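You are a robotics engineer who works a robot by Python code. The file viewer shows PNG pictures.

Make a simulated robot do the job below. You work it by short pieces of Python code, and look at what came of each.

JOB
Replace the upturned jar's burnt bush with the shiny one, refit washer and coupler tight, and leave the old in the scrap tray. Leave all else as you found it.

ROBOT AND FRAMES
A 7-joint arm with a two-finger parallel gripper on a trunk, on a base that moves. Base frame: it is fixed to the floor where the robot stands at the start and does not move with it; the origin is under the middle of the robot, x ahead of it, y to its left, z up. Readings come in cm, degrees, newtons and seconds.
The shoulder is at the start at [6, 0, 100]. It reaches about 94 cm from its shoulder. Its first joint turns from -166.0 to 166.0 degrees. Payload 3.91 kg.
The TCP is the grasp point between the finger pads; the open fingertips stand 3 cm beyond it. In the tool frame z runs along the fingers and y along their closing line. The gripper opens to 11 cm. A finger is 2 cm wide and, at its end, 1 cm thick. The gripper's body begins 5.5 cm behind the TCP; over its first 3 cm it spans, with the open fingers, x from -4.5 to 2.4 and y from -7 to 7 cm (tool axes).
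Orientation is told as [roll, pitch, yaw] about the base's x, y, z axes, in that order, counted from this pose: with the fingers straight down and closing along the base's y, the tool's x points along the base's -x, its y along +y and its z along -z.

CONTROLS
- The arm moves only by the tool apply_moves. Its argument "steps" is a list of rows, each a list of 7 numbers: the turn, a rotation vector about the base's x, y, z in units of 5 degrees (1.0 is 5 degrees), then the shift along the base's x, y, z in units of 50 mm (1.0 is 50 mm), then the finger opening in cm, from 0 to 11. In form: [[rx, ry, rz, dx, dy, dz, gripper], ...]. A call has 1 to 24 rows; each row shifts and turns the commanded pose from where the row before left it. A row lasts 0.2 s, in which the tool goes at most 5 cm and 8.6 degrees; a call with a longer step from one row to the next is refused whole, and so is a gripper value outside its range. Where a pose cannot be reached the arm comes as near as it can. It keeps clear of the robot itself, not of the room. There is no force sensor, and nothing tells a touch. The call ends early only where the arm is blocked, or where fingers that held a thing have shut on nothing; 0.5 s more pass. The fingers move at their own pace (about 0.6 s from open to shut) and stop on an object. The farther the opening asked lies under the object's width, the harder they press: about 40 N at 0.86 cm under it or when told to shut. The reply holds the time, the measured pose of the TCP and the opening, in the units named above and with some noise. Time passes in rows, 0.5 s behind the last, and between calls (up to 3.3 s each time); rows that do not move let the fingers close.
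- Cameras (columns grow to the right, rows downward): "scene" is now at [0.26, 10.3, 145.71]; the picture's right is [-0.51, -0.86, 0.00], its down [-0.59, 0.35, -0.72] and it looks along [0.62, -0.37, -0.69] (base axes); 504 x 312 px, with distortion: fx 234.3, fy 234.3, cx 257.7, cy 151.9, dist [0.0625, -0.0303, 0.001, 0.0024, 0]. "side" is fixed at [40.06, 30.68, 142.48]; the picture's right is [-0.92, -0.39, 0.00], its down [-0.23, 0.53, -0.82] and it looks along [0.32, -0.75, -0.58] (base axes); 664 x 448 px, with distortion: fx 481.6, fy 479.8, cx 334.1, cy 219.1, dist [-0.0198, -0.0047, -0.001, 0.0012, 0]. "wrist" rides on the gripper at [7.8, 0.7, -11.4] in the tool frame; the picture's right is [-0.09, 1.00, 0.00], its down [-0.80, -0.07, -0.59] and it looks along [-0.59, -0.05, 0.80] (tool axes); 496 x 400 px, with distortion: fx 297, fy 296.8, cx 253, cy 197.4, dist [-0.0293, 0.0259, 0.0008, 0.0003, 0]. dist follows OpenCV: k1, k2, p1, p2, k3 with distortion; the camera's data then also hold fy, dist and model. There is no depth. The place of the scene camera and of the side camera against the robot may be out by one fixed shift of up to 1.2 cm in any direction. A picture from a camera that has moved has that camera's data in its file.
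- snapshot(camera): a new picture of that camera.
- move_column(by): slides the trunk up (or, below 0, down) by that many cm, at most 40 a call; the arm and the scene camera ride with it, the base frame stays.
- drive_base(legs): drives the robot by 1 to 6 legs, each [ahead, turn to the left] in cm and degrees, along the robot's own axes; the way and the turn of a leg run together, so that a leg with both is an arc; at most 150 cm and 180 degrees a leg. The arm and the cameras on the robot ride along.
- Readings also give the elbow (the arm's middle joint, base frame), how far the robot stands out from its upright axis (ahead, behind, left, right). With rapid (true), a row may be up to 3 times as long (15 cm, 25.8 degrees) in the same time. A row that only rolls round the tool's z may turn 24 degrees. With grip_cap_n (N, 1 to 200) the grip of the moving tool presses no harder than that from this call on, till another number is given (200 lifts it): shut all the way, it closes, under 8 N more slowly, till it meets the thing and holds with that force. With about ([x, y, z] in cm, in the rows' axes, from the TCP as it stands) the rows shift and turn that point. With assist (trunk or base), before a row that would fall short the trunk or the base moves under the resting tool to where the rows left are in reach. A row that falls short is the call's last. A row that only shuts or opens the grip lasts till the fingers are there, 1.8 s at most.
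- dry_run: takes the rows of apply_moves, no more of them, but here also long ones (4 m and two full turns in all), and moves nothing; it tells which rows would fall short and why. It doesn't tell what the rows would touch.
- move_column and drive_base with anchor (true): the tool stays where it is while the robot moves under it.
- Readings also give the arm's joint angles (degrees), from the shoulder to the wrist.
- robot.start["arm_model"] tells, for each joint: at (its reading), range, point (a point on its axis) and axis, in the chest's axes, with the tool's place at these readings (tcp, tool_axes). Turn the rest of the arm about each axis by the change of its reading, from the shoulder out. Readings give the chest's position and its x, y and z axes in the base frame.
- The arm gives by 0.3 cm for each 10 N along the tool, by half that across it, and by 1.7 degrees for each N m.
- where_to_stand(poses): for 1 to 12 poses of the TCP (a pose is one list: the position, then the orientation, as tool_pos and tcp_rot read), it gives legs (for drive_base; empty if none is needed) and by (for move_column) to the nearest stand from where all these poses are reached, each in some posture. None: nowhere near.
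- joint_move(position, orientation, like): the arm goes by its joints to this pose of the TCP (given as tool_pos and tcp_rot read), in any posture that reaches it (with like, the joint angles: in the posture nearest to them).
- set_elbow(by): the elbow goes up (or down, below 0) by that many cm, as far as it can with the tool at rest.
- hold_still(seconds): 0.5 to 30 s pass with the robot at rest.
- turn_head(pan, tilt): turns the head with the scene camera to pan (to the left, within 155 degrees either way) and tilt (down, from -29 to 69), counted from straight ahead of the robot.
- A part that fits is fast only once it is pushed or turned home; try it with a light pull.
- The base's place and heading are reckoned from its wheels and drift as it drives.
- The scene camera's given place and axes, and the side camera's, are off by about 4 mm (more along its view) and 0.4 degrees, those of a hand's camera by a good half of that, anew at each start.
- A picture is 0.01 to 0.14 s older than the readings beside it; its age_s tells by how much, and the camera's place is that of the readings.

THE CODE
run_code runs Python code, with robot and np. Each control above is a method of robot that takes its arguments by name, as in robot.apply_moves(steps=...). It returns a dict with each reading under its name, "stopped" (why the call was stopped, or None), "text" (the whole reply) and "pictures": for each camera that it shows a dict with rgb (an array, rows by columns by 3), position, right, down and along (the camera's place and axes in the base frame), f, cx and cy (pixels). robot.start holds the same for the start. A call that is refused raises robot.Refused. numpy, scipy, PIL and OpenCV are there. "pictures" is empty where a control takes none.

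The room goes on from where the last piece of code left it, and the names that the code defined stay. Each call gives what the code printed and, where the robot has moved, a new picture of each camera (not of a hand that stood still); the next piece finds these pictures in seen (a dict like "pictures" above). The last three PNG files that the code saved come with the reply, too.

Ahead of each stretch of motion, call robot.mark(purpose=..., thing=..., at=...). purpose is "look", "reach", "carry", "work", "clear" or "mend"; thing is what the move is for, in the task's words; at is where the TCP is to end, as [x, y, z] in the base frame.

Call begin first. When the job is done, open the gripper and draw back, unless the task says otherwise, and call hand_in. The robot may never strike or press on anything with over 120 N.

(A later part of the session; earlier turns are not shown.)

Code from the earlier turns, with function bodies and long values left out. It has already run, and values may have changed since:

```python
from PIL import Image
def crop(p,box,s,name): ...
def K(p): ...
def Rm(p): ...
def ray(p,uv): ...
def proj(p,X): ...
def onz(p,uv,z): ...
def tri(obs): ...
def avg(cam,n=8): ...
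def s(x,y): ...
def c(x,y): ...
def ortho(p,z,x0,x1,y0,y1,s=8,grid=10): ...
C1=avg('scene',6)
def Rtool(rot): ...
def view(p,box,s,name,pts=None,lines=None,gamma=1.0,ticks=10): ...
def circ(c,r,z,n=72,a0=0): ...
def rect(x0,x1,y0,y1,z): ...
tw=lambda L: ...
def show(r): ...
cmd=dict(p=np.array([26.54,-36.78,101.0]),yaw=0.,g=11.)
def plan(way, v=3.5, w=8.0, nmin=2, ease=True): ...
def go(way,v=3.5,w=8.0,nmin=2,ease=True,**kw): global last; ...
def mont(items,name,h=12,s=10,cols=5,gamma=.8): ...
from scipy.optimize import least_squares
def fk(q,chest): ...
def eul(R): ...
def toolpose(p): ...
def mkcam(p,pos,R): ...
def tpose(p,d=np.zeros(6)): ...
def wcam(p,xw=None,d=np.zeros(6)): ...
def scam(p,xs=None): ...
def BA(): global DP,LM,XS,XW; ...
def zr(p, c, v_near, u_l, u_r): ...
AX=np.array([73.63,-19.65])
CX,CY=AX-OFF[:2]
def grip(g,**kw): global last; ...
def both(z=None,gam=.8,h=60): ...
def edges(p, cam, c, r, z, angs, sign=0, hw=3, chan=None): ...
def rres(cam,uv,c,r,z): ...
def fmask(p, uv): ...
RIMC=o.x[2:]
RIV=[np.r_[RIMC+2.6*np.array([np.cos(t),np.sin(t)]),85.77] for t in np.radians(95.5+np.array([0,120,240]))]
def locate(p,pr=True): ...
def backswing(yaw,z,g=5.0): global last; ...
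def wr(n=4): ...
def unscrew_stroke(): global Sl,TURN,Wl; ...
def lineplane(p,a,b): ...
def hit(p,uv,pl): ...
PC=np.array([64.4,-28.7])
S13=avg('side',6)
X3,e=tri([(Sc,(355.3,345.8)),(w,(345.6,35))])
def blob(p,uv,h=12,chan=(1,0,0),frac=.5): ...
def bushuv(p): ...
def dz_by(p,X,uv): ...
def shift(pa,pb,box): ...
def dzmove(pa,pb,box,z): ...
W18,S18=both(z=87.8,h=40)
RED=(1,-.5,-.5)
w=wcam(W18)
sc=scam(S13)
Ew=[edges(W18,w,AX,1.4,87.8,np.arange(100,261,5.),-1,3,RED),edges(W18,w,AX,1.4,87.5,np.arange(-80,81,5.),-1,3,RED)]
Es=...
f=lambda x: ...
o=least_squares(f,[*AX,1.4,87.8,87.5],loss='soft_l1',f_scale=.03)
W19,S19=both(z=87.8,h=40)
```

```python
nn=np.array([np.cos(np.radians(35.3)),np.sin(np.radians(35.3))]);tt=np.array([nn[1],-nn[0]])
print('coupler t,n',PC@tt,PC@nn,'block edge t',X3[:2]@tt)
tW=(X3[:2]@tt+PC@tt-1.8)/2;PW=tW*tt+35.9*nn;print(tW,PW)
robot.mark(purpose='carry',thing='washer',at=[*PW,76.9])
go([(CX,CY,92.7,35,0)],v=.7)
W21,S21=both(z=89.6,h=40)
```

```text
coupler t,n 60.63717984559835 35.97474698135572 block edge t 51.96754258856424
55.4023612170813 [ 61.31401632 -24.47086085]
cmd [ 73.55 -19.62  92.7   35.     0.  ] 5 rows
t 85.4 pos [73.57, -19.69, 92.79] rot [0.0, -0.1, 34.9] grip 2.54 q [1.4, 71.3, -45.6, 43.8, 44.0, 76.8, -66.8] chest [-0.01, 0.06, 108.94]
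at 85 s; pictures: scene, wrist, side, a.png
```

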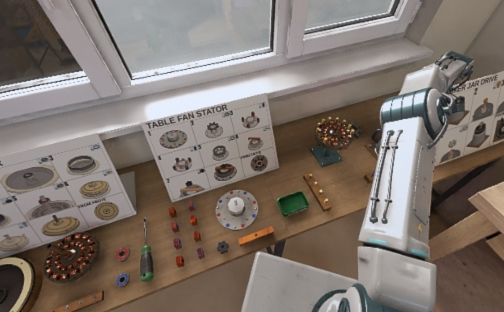

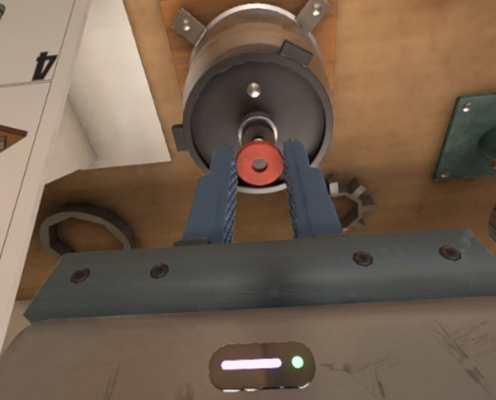

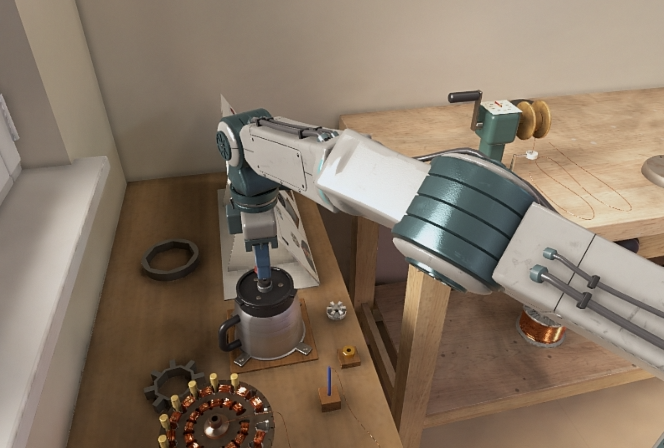

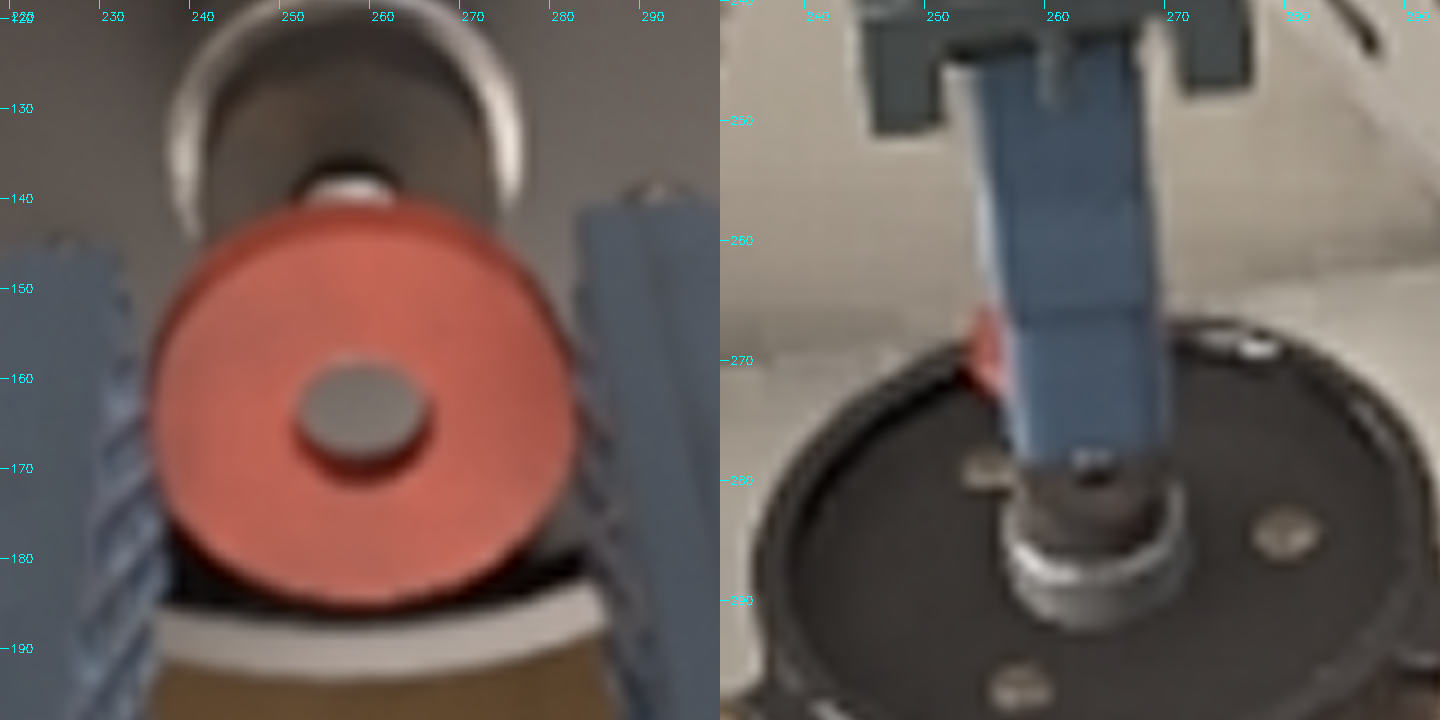

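```python
PW=55.25*tt+35.9*nn
go([(CX-3,CY-1.2,93.0,35,0),(65,-23,91.5,35,0),(62,-24.1,87,35,0),(*PW,83,35,0),(*PW,77.3,35,0)],v=3)
W22,S22=both(z=74.5,h=60);S22=avg('side',6)
view(scam(S22),(240,258,290,303),20,'b.png',gamma=.6,ticks=5)
```

```text
cmd [ 61.23 -24.35  77.3   35.     0.  ] 10 rows
t 87.8 pos [61.31, -24.47, 77.41] rot [0.1, 0.0, 34.8] grip 2.54 q [1.2, 70.6, -38.7, 78.1, 51.0, 49.4, -89.8] chest [-0.03, 0.03, 109.03]
at 88 s; pictures: scene, wrist, side, a.png, b.png
```

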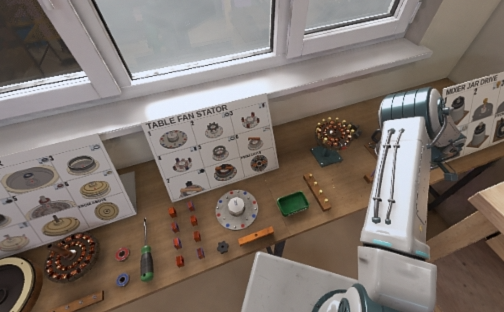

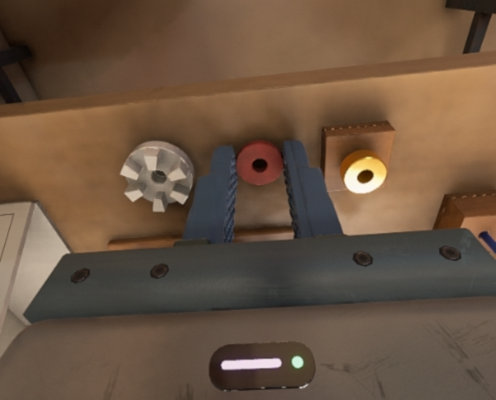

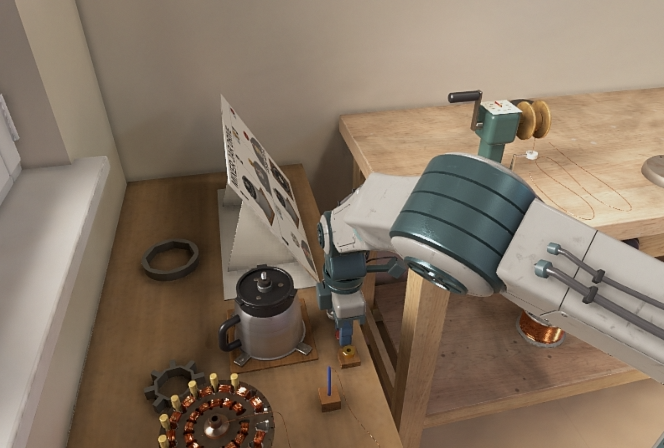

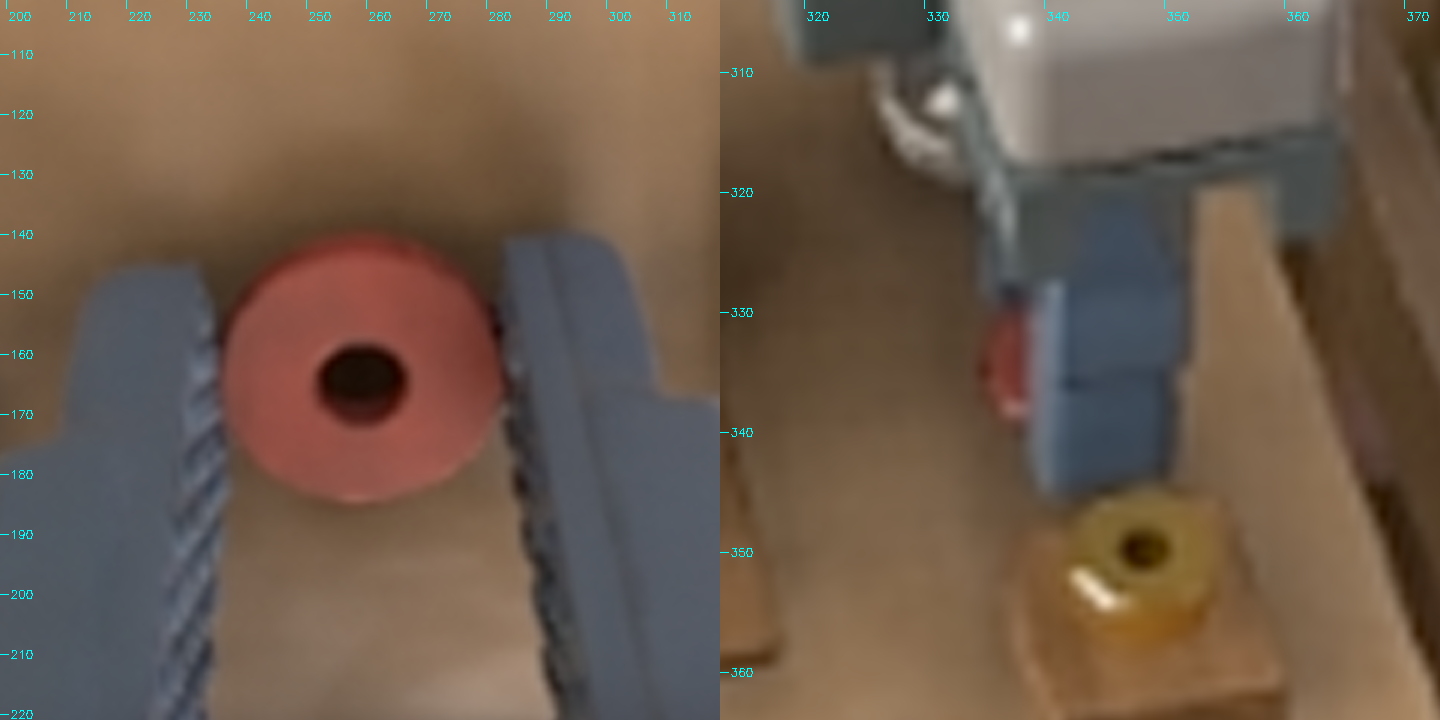

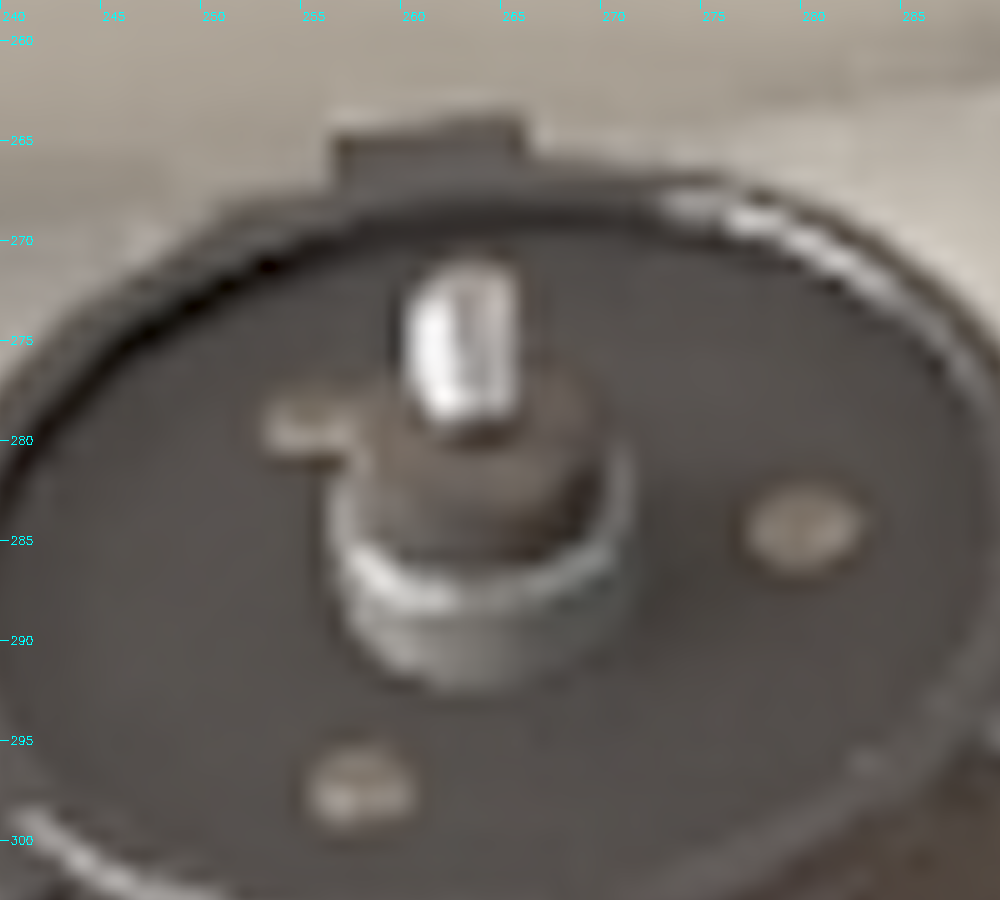

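```python
go([(*PW,76.68,35,0)],v=.35,ease=False)
W23,S23=both(z=74.5,h=60)
dzmove(W22,W23,(352,165,380,190),76.3);dzmove(W22,W23,(140,160,175,195),75.1)
```

```text
cmd [ 61.23 -24.35  76.68  35.     0.  ] 2 rows
t 88.5 pos [61.39, -24.38, 76.91] rot [0.0, 0.1, 34.8] grip 2.54 q [1.3, 71.0, -38.4, 77.8, 51.1, 49.1, -89.7] chest [-0.06, 0.05, 109.03]  
moved dz -0.299 of -0.620 res [-0.38  0.21] cc 0.996
moved dz -0.291 of -0.620 res [0.78 0.38] cc 0.969
at 89 s; pictures: scene, wrist, side, a.png
```

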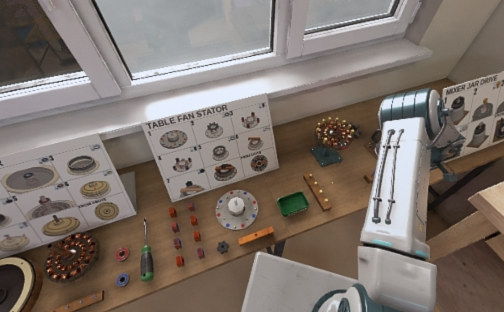

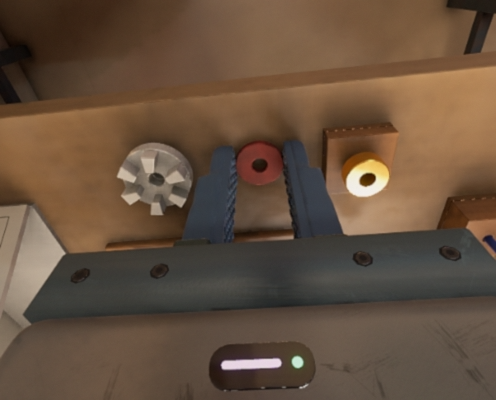

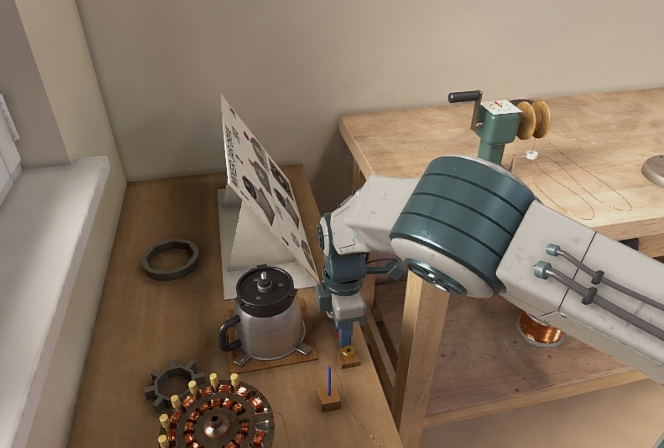

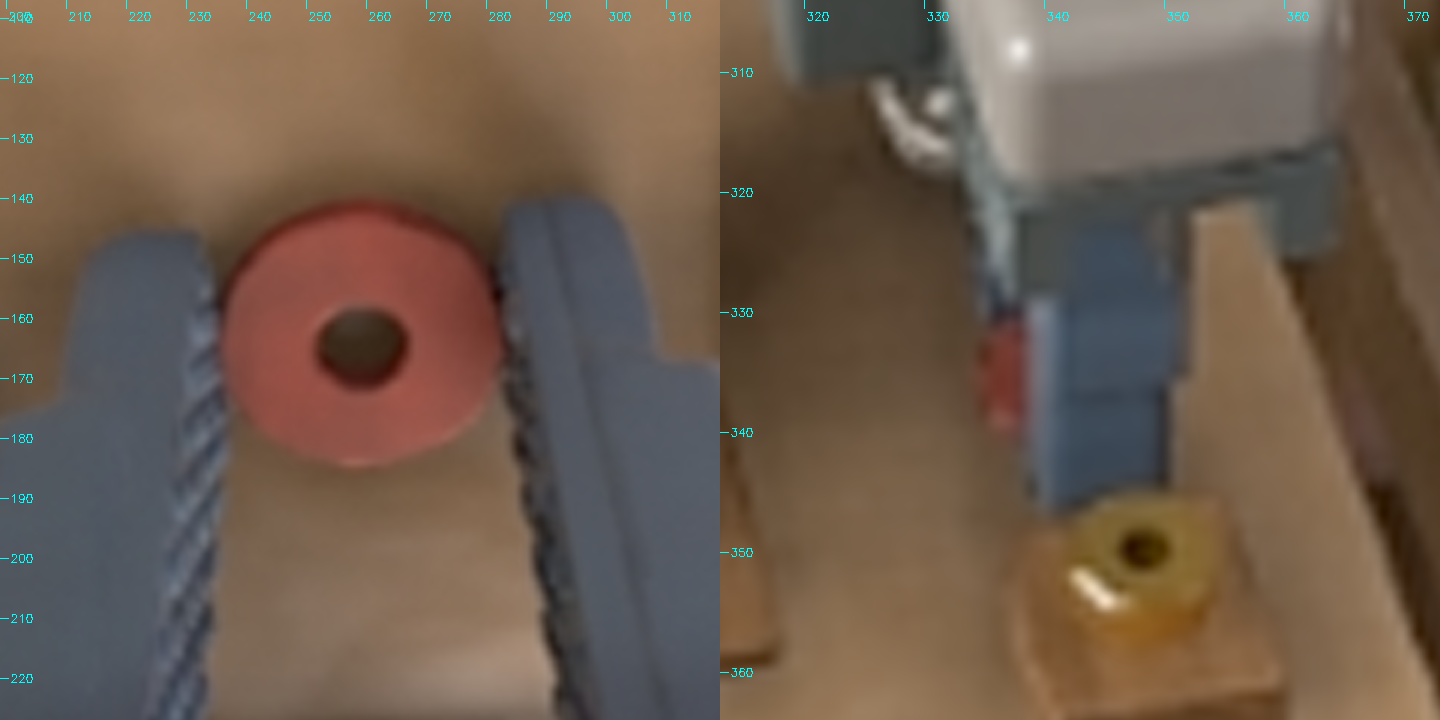

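```python
robot.mark(purpose='clear',thing='washer',at=[*PW,77.05])
last=robot.apply_moves(steps=[[0,0,0,0,0,.32/5,0],[0,0,0,0,0,0,3.4]]);cmd['p'][2]+=.32;cmd['g']=3.4;show(last)
W24,S24=both(z=74.5,h=60)
dzmove(W22,W24,(352,165,380,190),76.3);dzmove(W23,W24,(352,165,380,190),76.3)
```

```text
t 89.2 pos [61.35, -24.41, 77.14] rot [0.0, 0.1, 34.8] grip 3.45 q [1.3, 70.8, -38.4, 78.0, 51.0, 49.1, -89.8] chest [-0.01, 0.04, 109.02]  
moved dz -0.281 of -0.300 res [-0.  0.] cc 0.996
moved dz 0.013 of 0.320 res [ 0.37 -0.21] cc 0.998
at 89 s; pictures: scene, wrist, side, a.png
```

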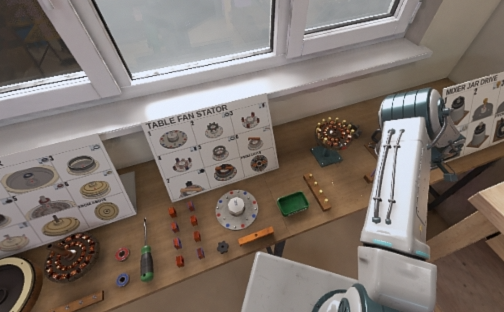

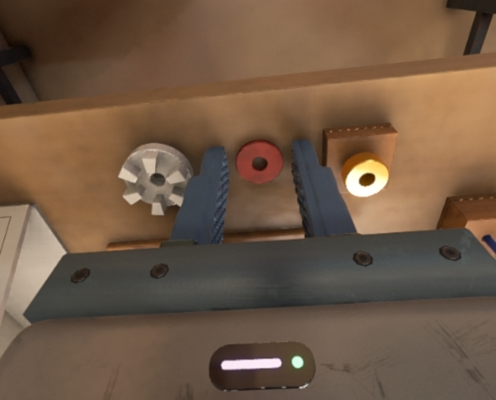

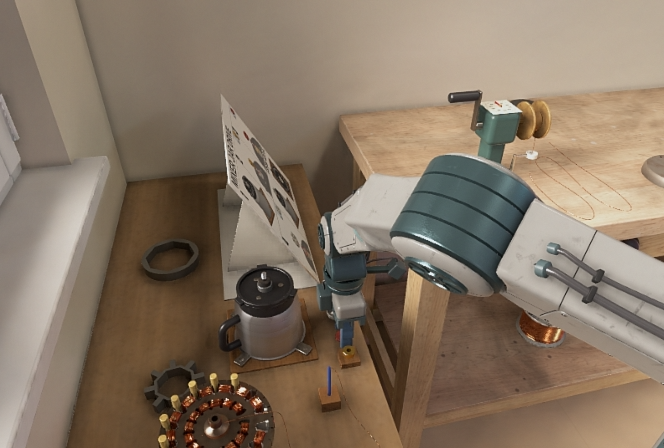

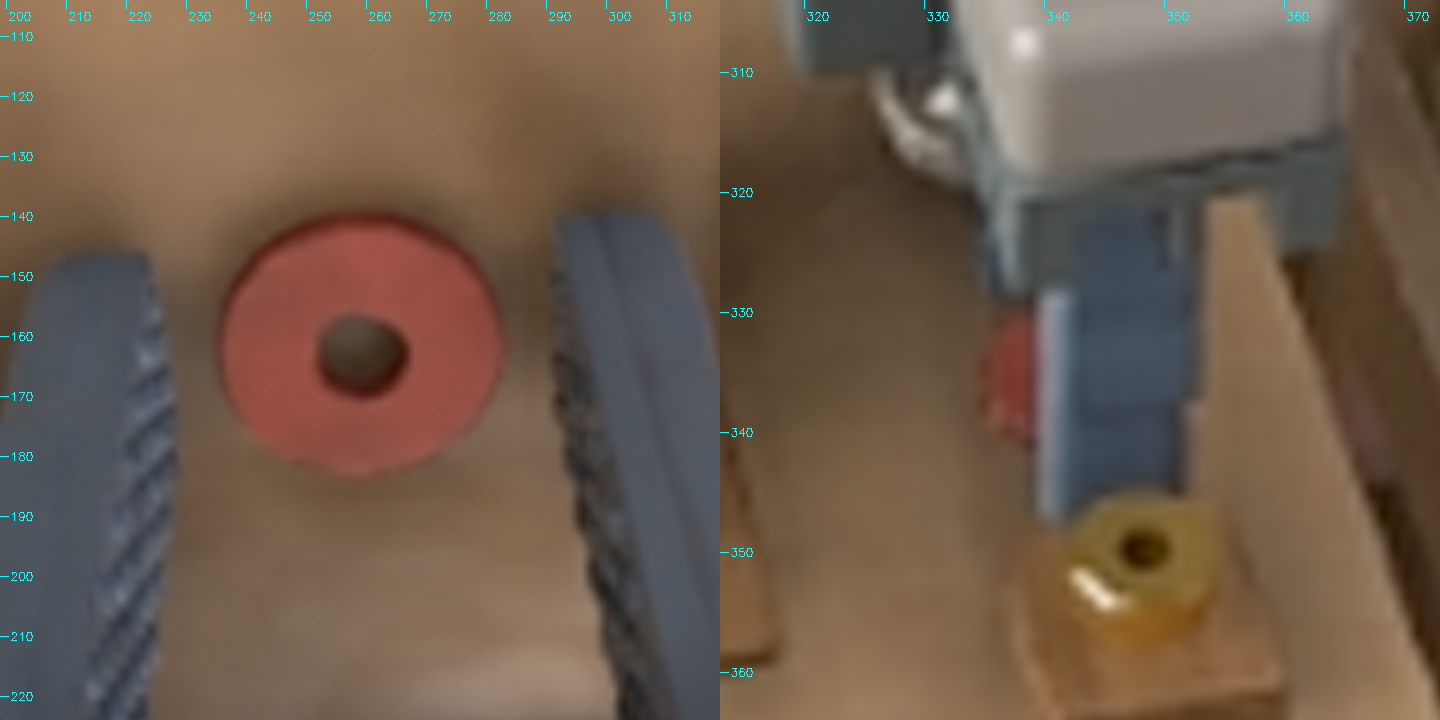

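```python
robot.mark(purpose='reach',thing='burnt bush',at=[73.6,-19.67,89.95])
go([(*PW,81,35,3.4),(62,-24.1,88.5,25,3.5),(65.5,-22.7,92.6,10,3.6),(70.5,-20.8,93.3,-5,3.6),(CX,CY,92.6,-15,3.6)],v=3,grip_cap_n=200)
W25,S25=both(z=87.6,h=40);locate(W25)
w=wcam(W25)
view(w,(215,80,305,170),11,'b.png',lines=[circ(AX,1.0,87.6),circ(AX,1.0,86.8),circ(AX,1.2,86.8),circ(AX,.33,88.98)]+[circ(a,.42,a[2]) for a in RIV],gamma=.6)
```

```text
cmd [ 73.55 -19.62  92.6  -15.     3.6 ] 10 rows
t 91.7 pos [73.59, -19.61, 92.63] rot [-0.2, 0.2, -15.5] grip 3.45 q [-0.3, 73.5, -52.5, 43.6, 50.6, 78.8, -18.1] chest [0.11, 0.01, 109.03]  
yaw -15.0 d [-0.08 -0.   -0.02 -0.81] tip-axis [-0.073 -0.005] in tool [-0.069  0.024] tipz 89.64 true-cmd [-0.02 -0.05  0.04] inl 94 110
at 92 s; pictures: scene, wrist, side, a.png, b.png
```

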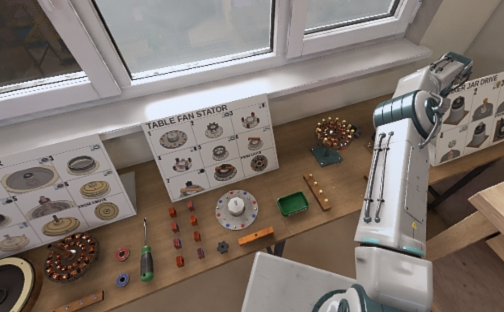

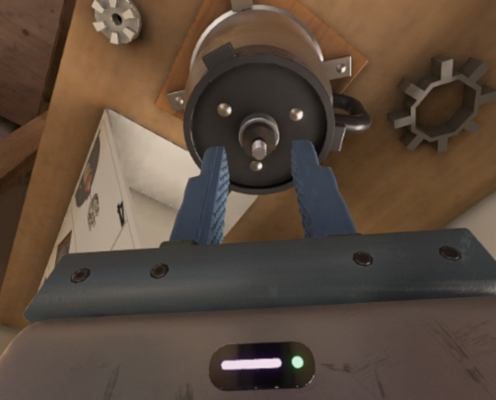

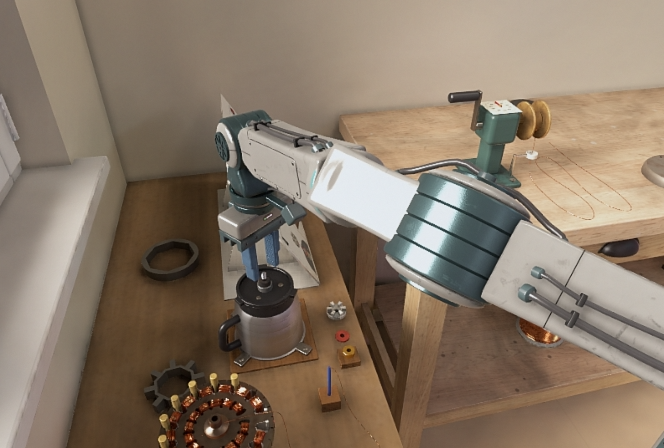

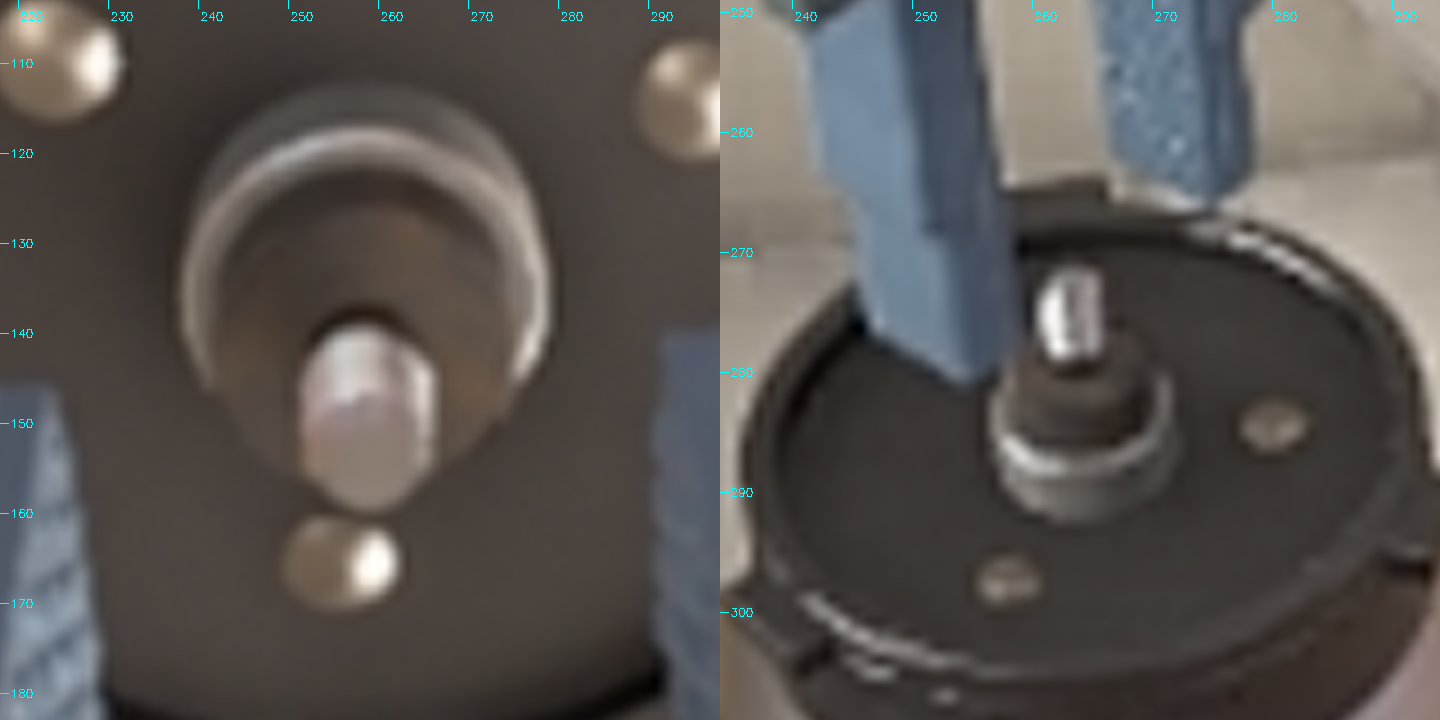

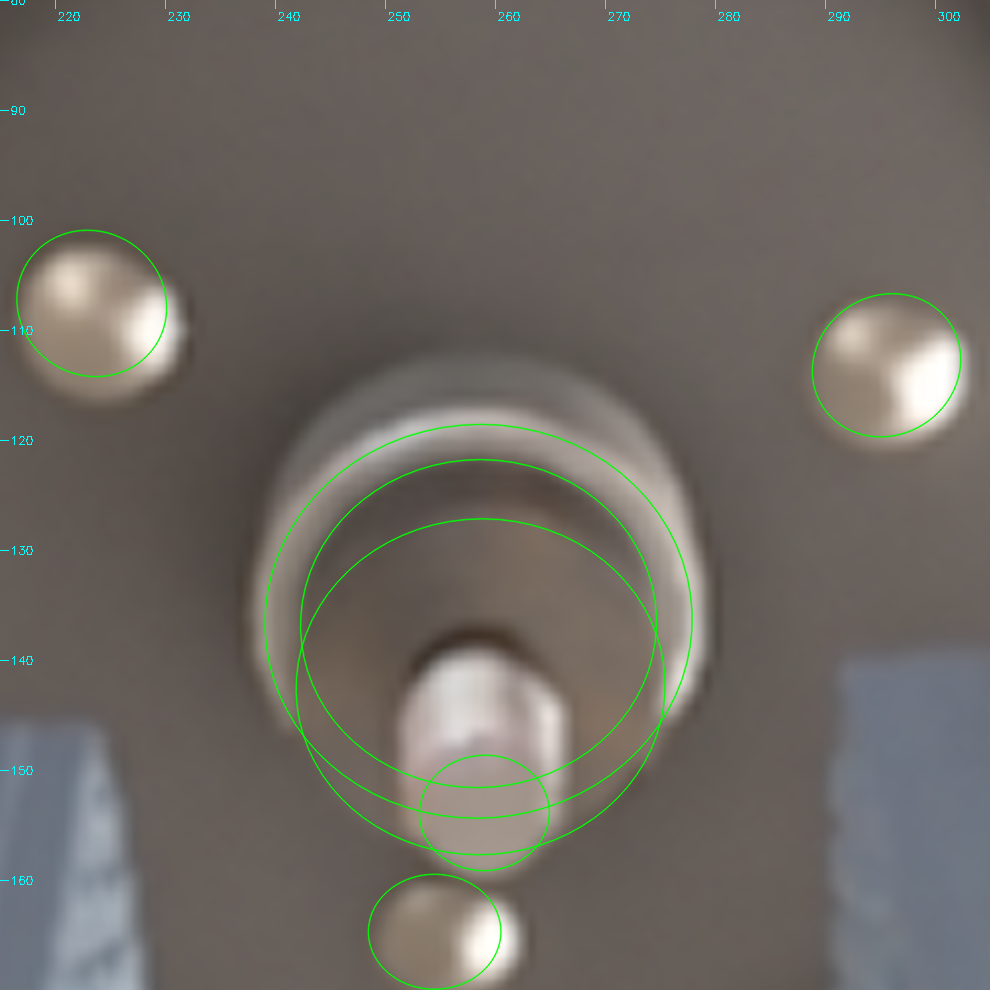

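```python
go([(CX+.02,CY,89.83,-15,3.45)],v=1.0)
W26,S26=both(z=87.6,h=40);locate(W26)
grip(0)
W27,S27=both(z=87.6,h=40);locate(W27)
```

```text
cmd [ 73.57 -19.62  89.83 -15.     3.45] 4 rows
t 92.7 pos [73.68, -19.59, 89.88] rot [-0.1, 0.1, -15.4] grip 3.45 q [-0.2, 75.2, -51.3, 44.2, 50.9, 76.3, -18.5] chest [0.13, 0.01, 109.03]  
yaw -15.0 d [-0.07  0.02  0.02 -0.9 ] tip-axis [-0.044  0.019] in tool [-0.047 -0.007] tipz 86.91 true-cmd [-0.01 -0.02  0.08] inl 75 83
t 93.3 pos [73.65, -19.72, 89.98] rot [-0.1, 0.1, -15.4] grip 1.96 q [-0.1, 75.3, -51.3, 43.9, 50.8, 76.4, -18.4] chest [0.12, 0.0, 109.03]  
yaw -15.0 d [-0.03 -0.03  0.07 -0.86] tip-axis [-0.008 -0.033] in tool [0.001 0.034] tipz 86.96 true-cmd [ 0.02 -0.08  0.13] inl 75 85
at 93 s; pictures: scene, wrist, side, a.png
```

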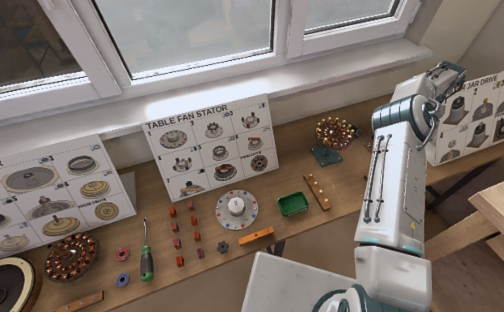

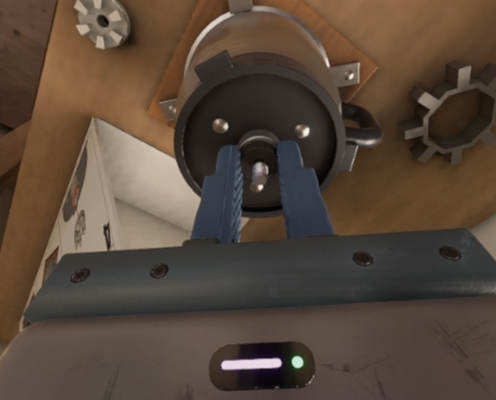

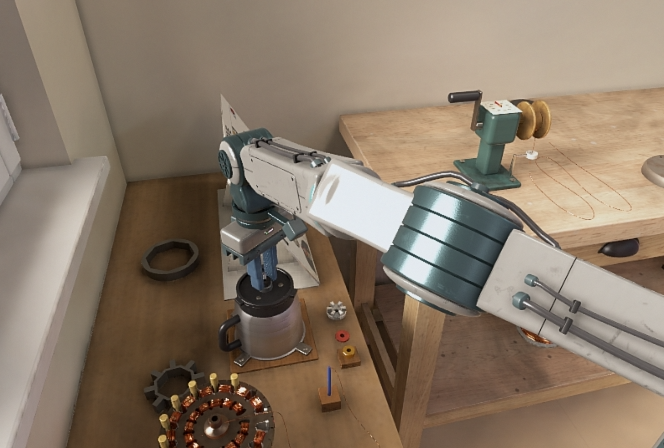

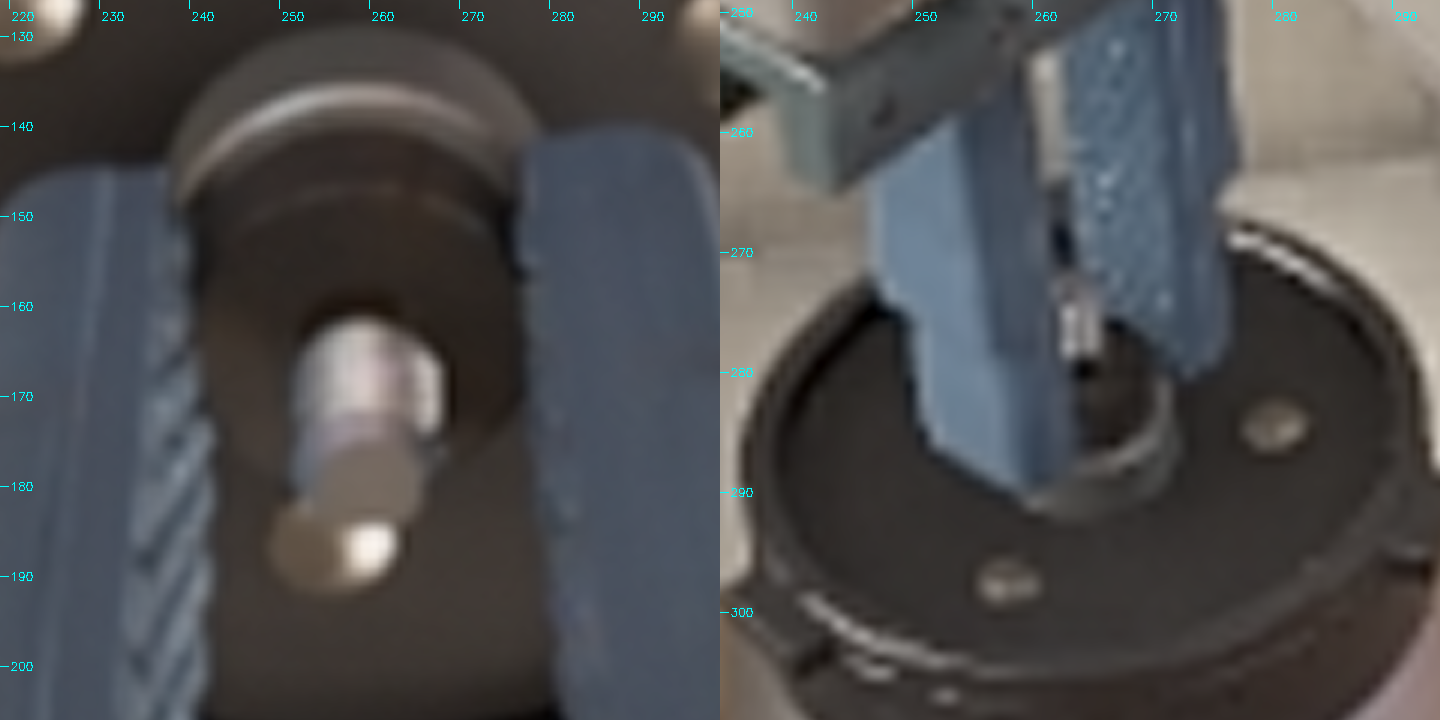

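```python
robot.mark(purpose='work',thing='burnt bush',at=[73.6,-19.67,94.5])
CX,CY=73.58,-19.64
go([(CX,CY,90.75,-15,0)],v=.3)
W28,S28=both(z=88,h=40);locate(W28)
```

```text
cmd [ 73.58 -19.64  90.75 -15.     0.  ] 5 rows
t 94.6 pos [73.6, -19.62, 90.93] rot [0.0, 0.0, -15.3] grip 1.96 q [-0.2, 74.4, -51.3, 44.2, 50.5, 76.9, -18.5] chest [0.14, 0.0, 109.02]  
yaw -15.0 d [-0.06  0.    0.04 -0.71] tip-axis [-0.028 -0.02 ] in tool [-0.021  0.027] tipz 87.85 true-cmd [-0.01 -0.04  0.1 ] inl 88 97
at 95 s; pictures: scene, wrist, side, a.png
```

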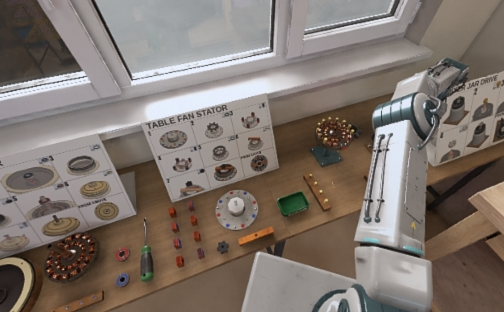

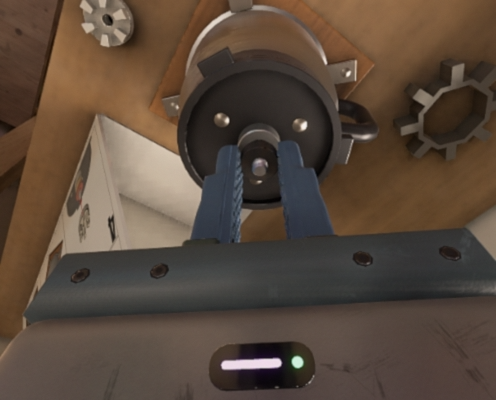

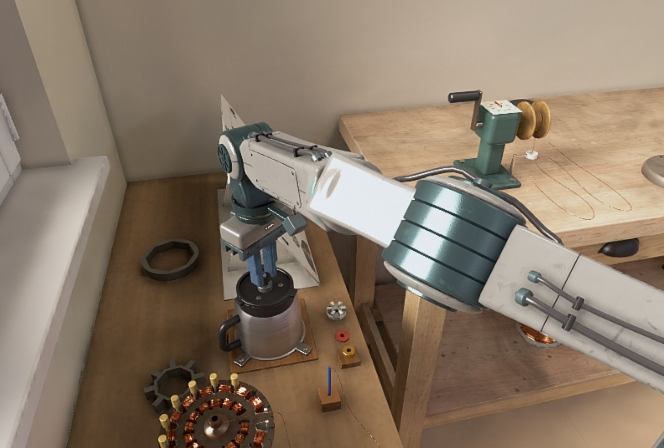

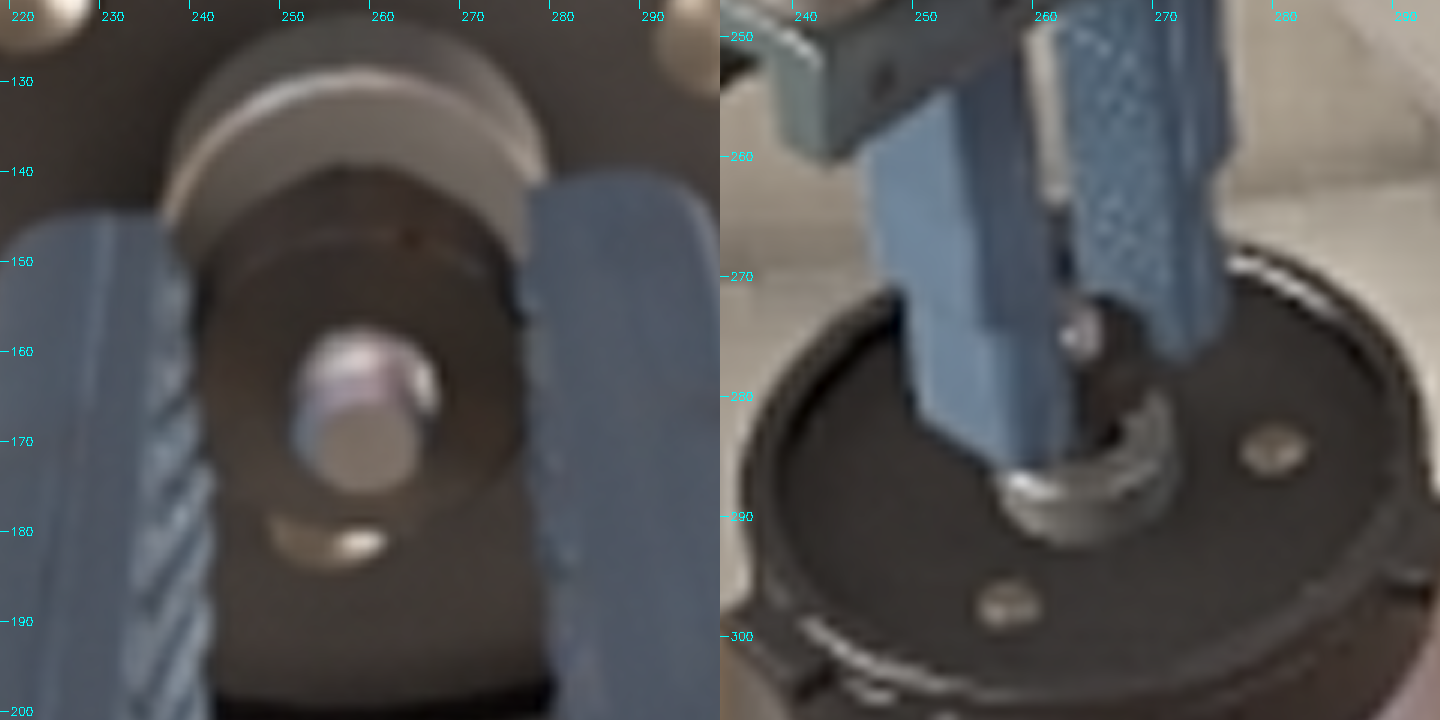

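```python
go([(CX,CY,94.4,-15,0)],v=.9)
W29,S29=both(z=90,h=40);locate(W29)
cs1=[(256+x/12,160+y/12) for x,y in((280,405),(600,290),(712,478),(378,598))]
uv=proj(C1,[41,15,75])[0].astype(int)
cs1=[(uv[0]-40+x/12-.46,uv[1]-35+y/12-.46) for x,y in((280,405),(600,290),(712,478),(378,598))]
for z in(76,77): print(z,np.array([onz(C1,c_,z) for c_ in cs1]).round(1).tolist(),np.mean([onz(C1,c_,z) for c_ in cs1],0))
```

```text
cmd [ 73.58 -19.64  94.4  -15.     0.  ] 6 rows
t 96.1 pos [73.66, -19.77, 94.54] rot [-0.1, 0.1, -15.4] grip 1.96 q [-0.2, 72.4, -53.5, 42.7, 50.8, 80.8, -18.0] chest [0.12, 0.0, 108.98]  
yaw -15.0 d [-0.08 -0.01  0.08 -0.57] tip-axis [-0.048 -0.033] in tool [-0.037  0.045] tipz 91.54 true-cmd [-0.03 -0.06  0.14] inl 85 107
76 [[39.9, 20.8, 76.0], [45.9, 12.8, 76.0], [40.7, 9.1, 76.0], [34.9, 17.1, 76.0]] [40.34667162 14.95829665 76.        ]
77 [[39.3, 20.8, 77.0], [45.2, 12.9, 77.0], [40.1, 9.2, 77.0], [34.4, 17.1, 77.0]] [39.76299728 14.99032037 77.        ]
at 96 s; pictures: scene, wrist, side, a.png
```

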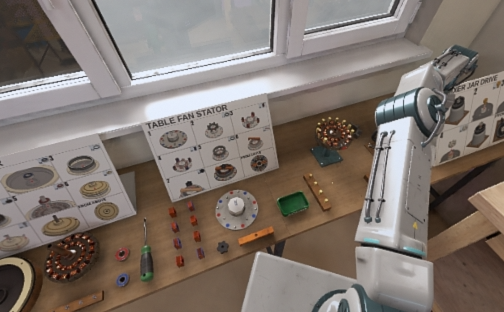

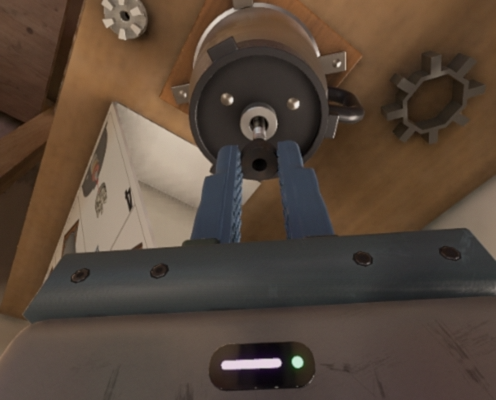

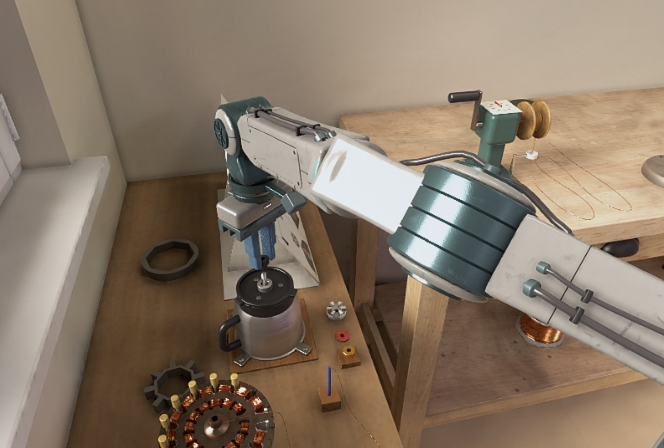

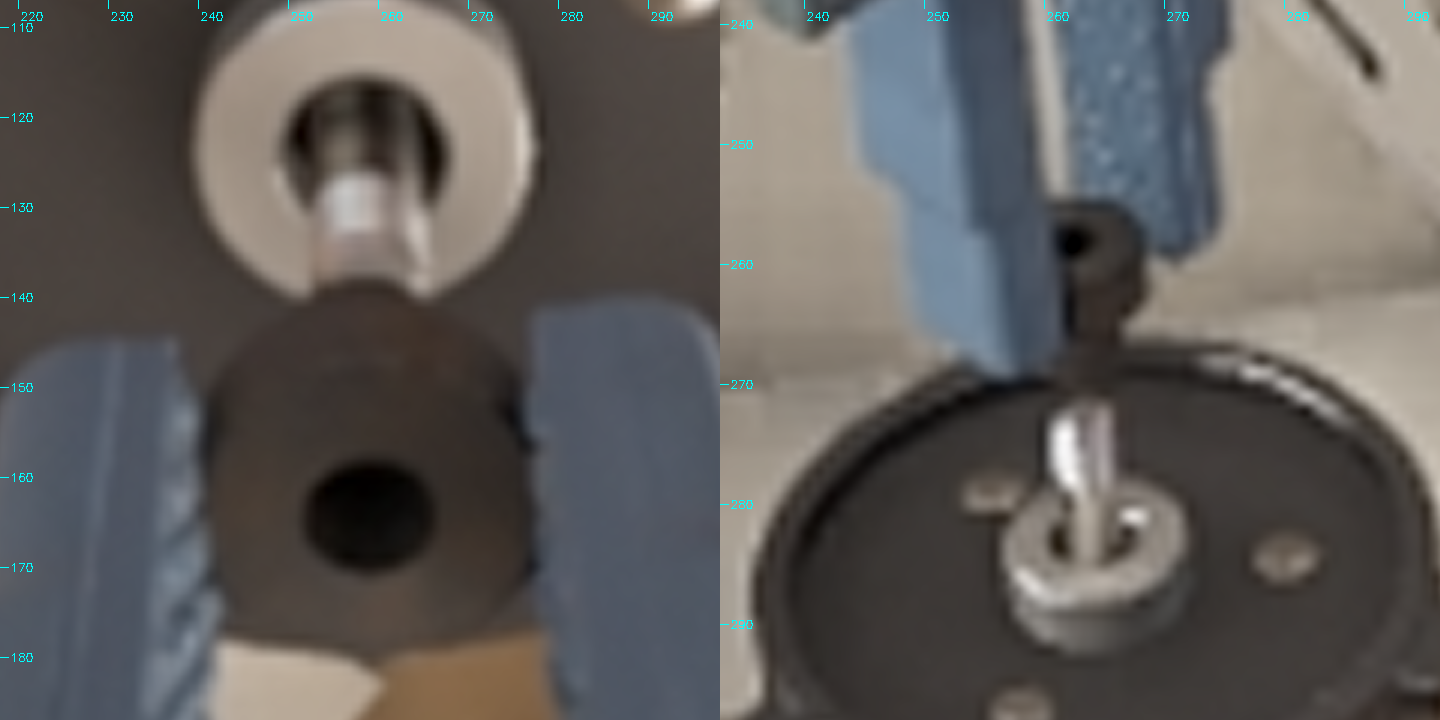

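```python
robot.mark(purpose='carry',thing='burnt bush',at=[40.1,15,79])
way=[(69,-18,95.5,-10,0),(60,-12,95.5,2,0),(48,2,93,22,0),(42,12,89,33,0),(40.2,14.8,84.5,35,0)]
rows,_=plan(way,v=4);print(robot.dry_run(steps=[[float(a) for a in r] for r in rows])['text'])
go(way,v=4)
W30=wr();w=wcam(W30)
view(w,(130,40,390,240),4,'a.png',pts=[[40.2,14.8,74.2]],ticks=20,gamma=.8)
```

```text
every row is in reach
cmd [40.2 14.8 84.5 35.   0. ] 15 rows
t 99.6 pos [40.19, 14.78, 84.55] rot [-0.1, 0.0, 35.0] grip 1.96 q [-54.7, 41.4, -36.2, 130.8, 60.7, 26.6, -67.0] chest [0.13, 0.02, 109.06]
at 100 s; pictures: scene, wrist, side, a.png
```

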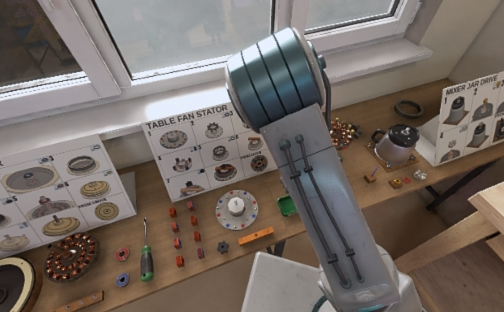

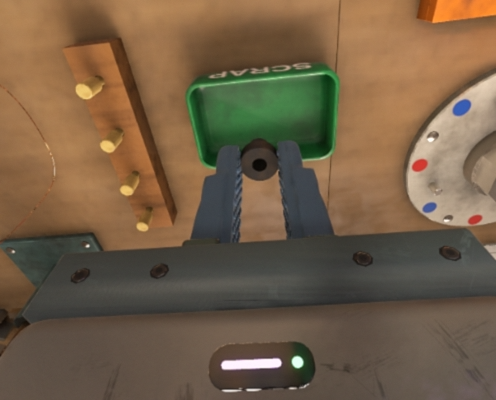

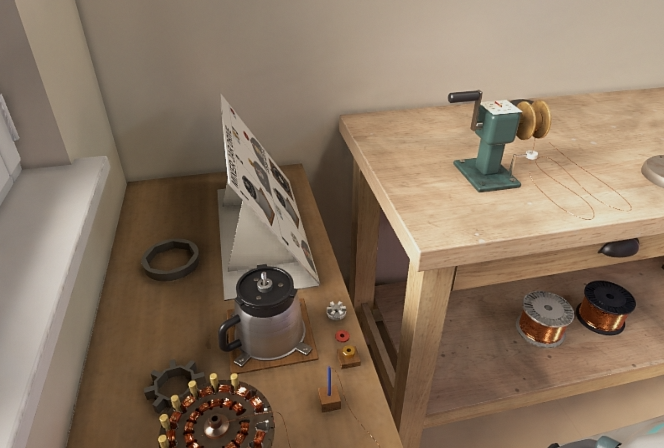

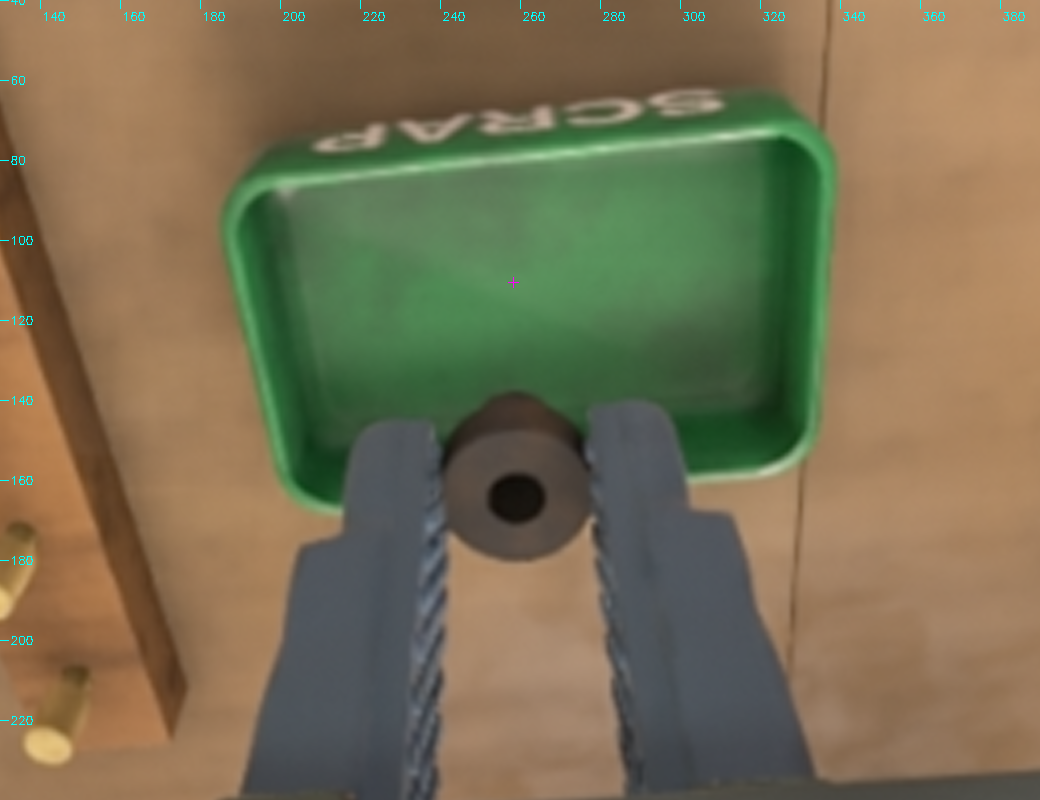

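```python
S30=avg('side',8)
go([(40.1,15.0,78.8,35,0)],v=1.6)
W31=wr(2)
robot.mark(purpose='clear',thing='burnt bush',at=[40.1,15,78.9])
grip(3.6)
W32=wr(2)
Image.fromarray(np.hstack([view(p,(140,80,380,240),3,None,ticks=20,gamma=.8) for p in(W31,W32)])).save('a.png')
view(scam(S30),(240,258,290,303),20,'b.png',gamma=.7,ticks=5)
```

```text
cmd [40.1 15.  78.8 35.   0. ] 5 rows
t 100.9 pos [40.18, 14.98, 78.86] rot [0.0, 0.0, 34.9] grip 1.96 q [-46.5, 48.0, -25.8, 128.8, 72.5, 19.9, -77.8] chest [0.12, 0.05, 109.02]  
t 101.4 pos [40.18, 14.98, 78.85] rot [0.0, 0.0, 34.9] grip 3.64 q [-46.5, 48.1, -25.8, 128.7, 72.5, 19.9, -77.7] chest [0.11, 0.02, 109.03]
at 101 s; pictures: scene, wrist, side, a.png, b.png
```

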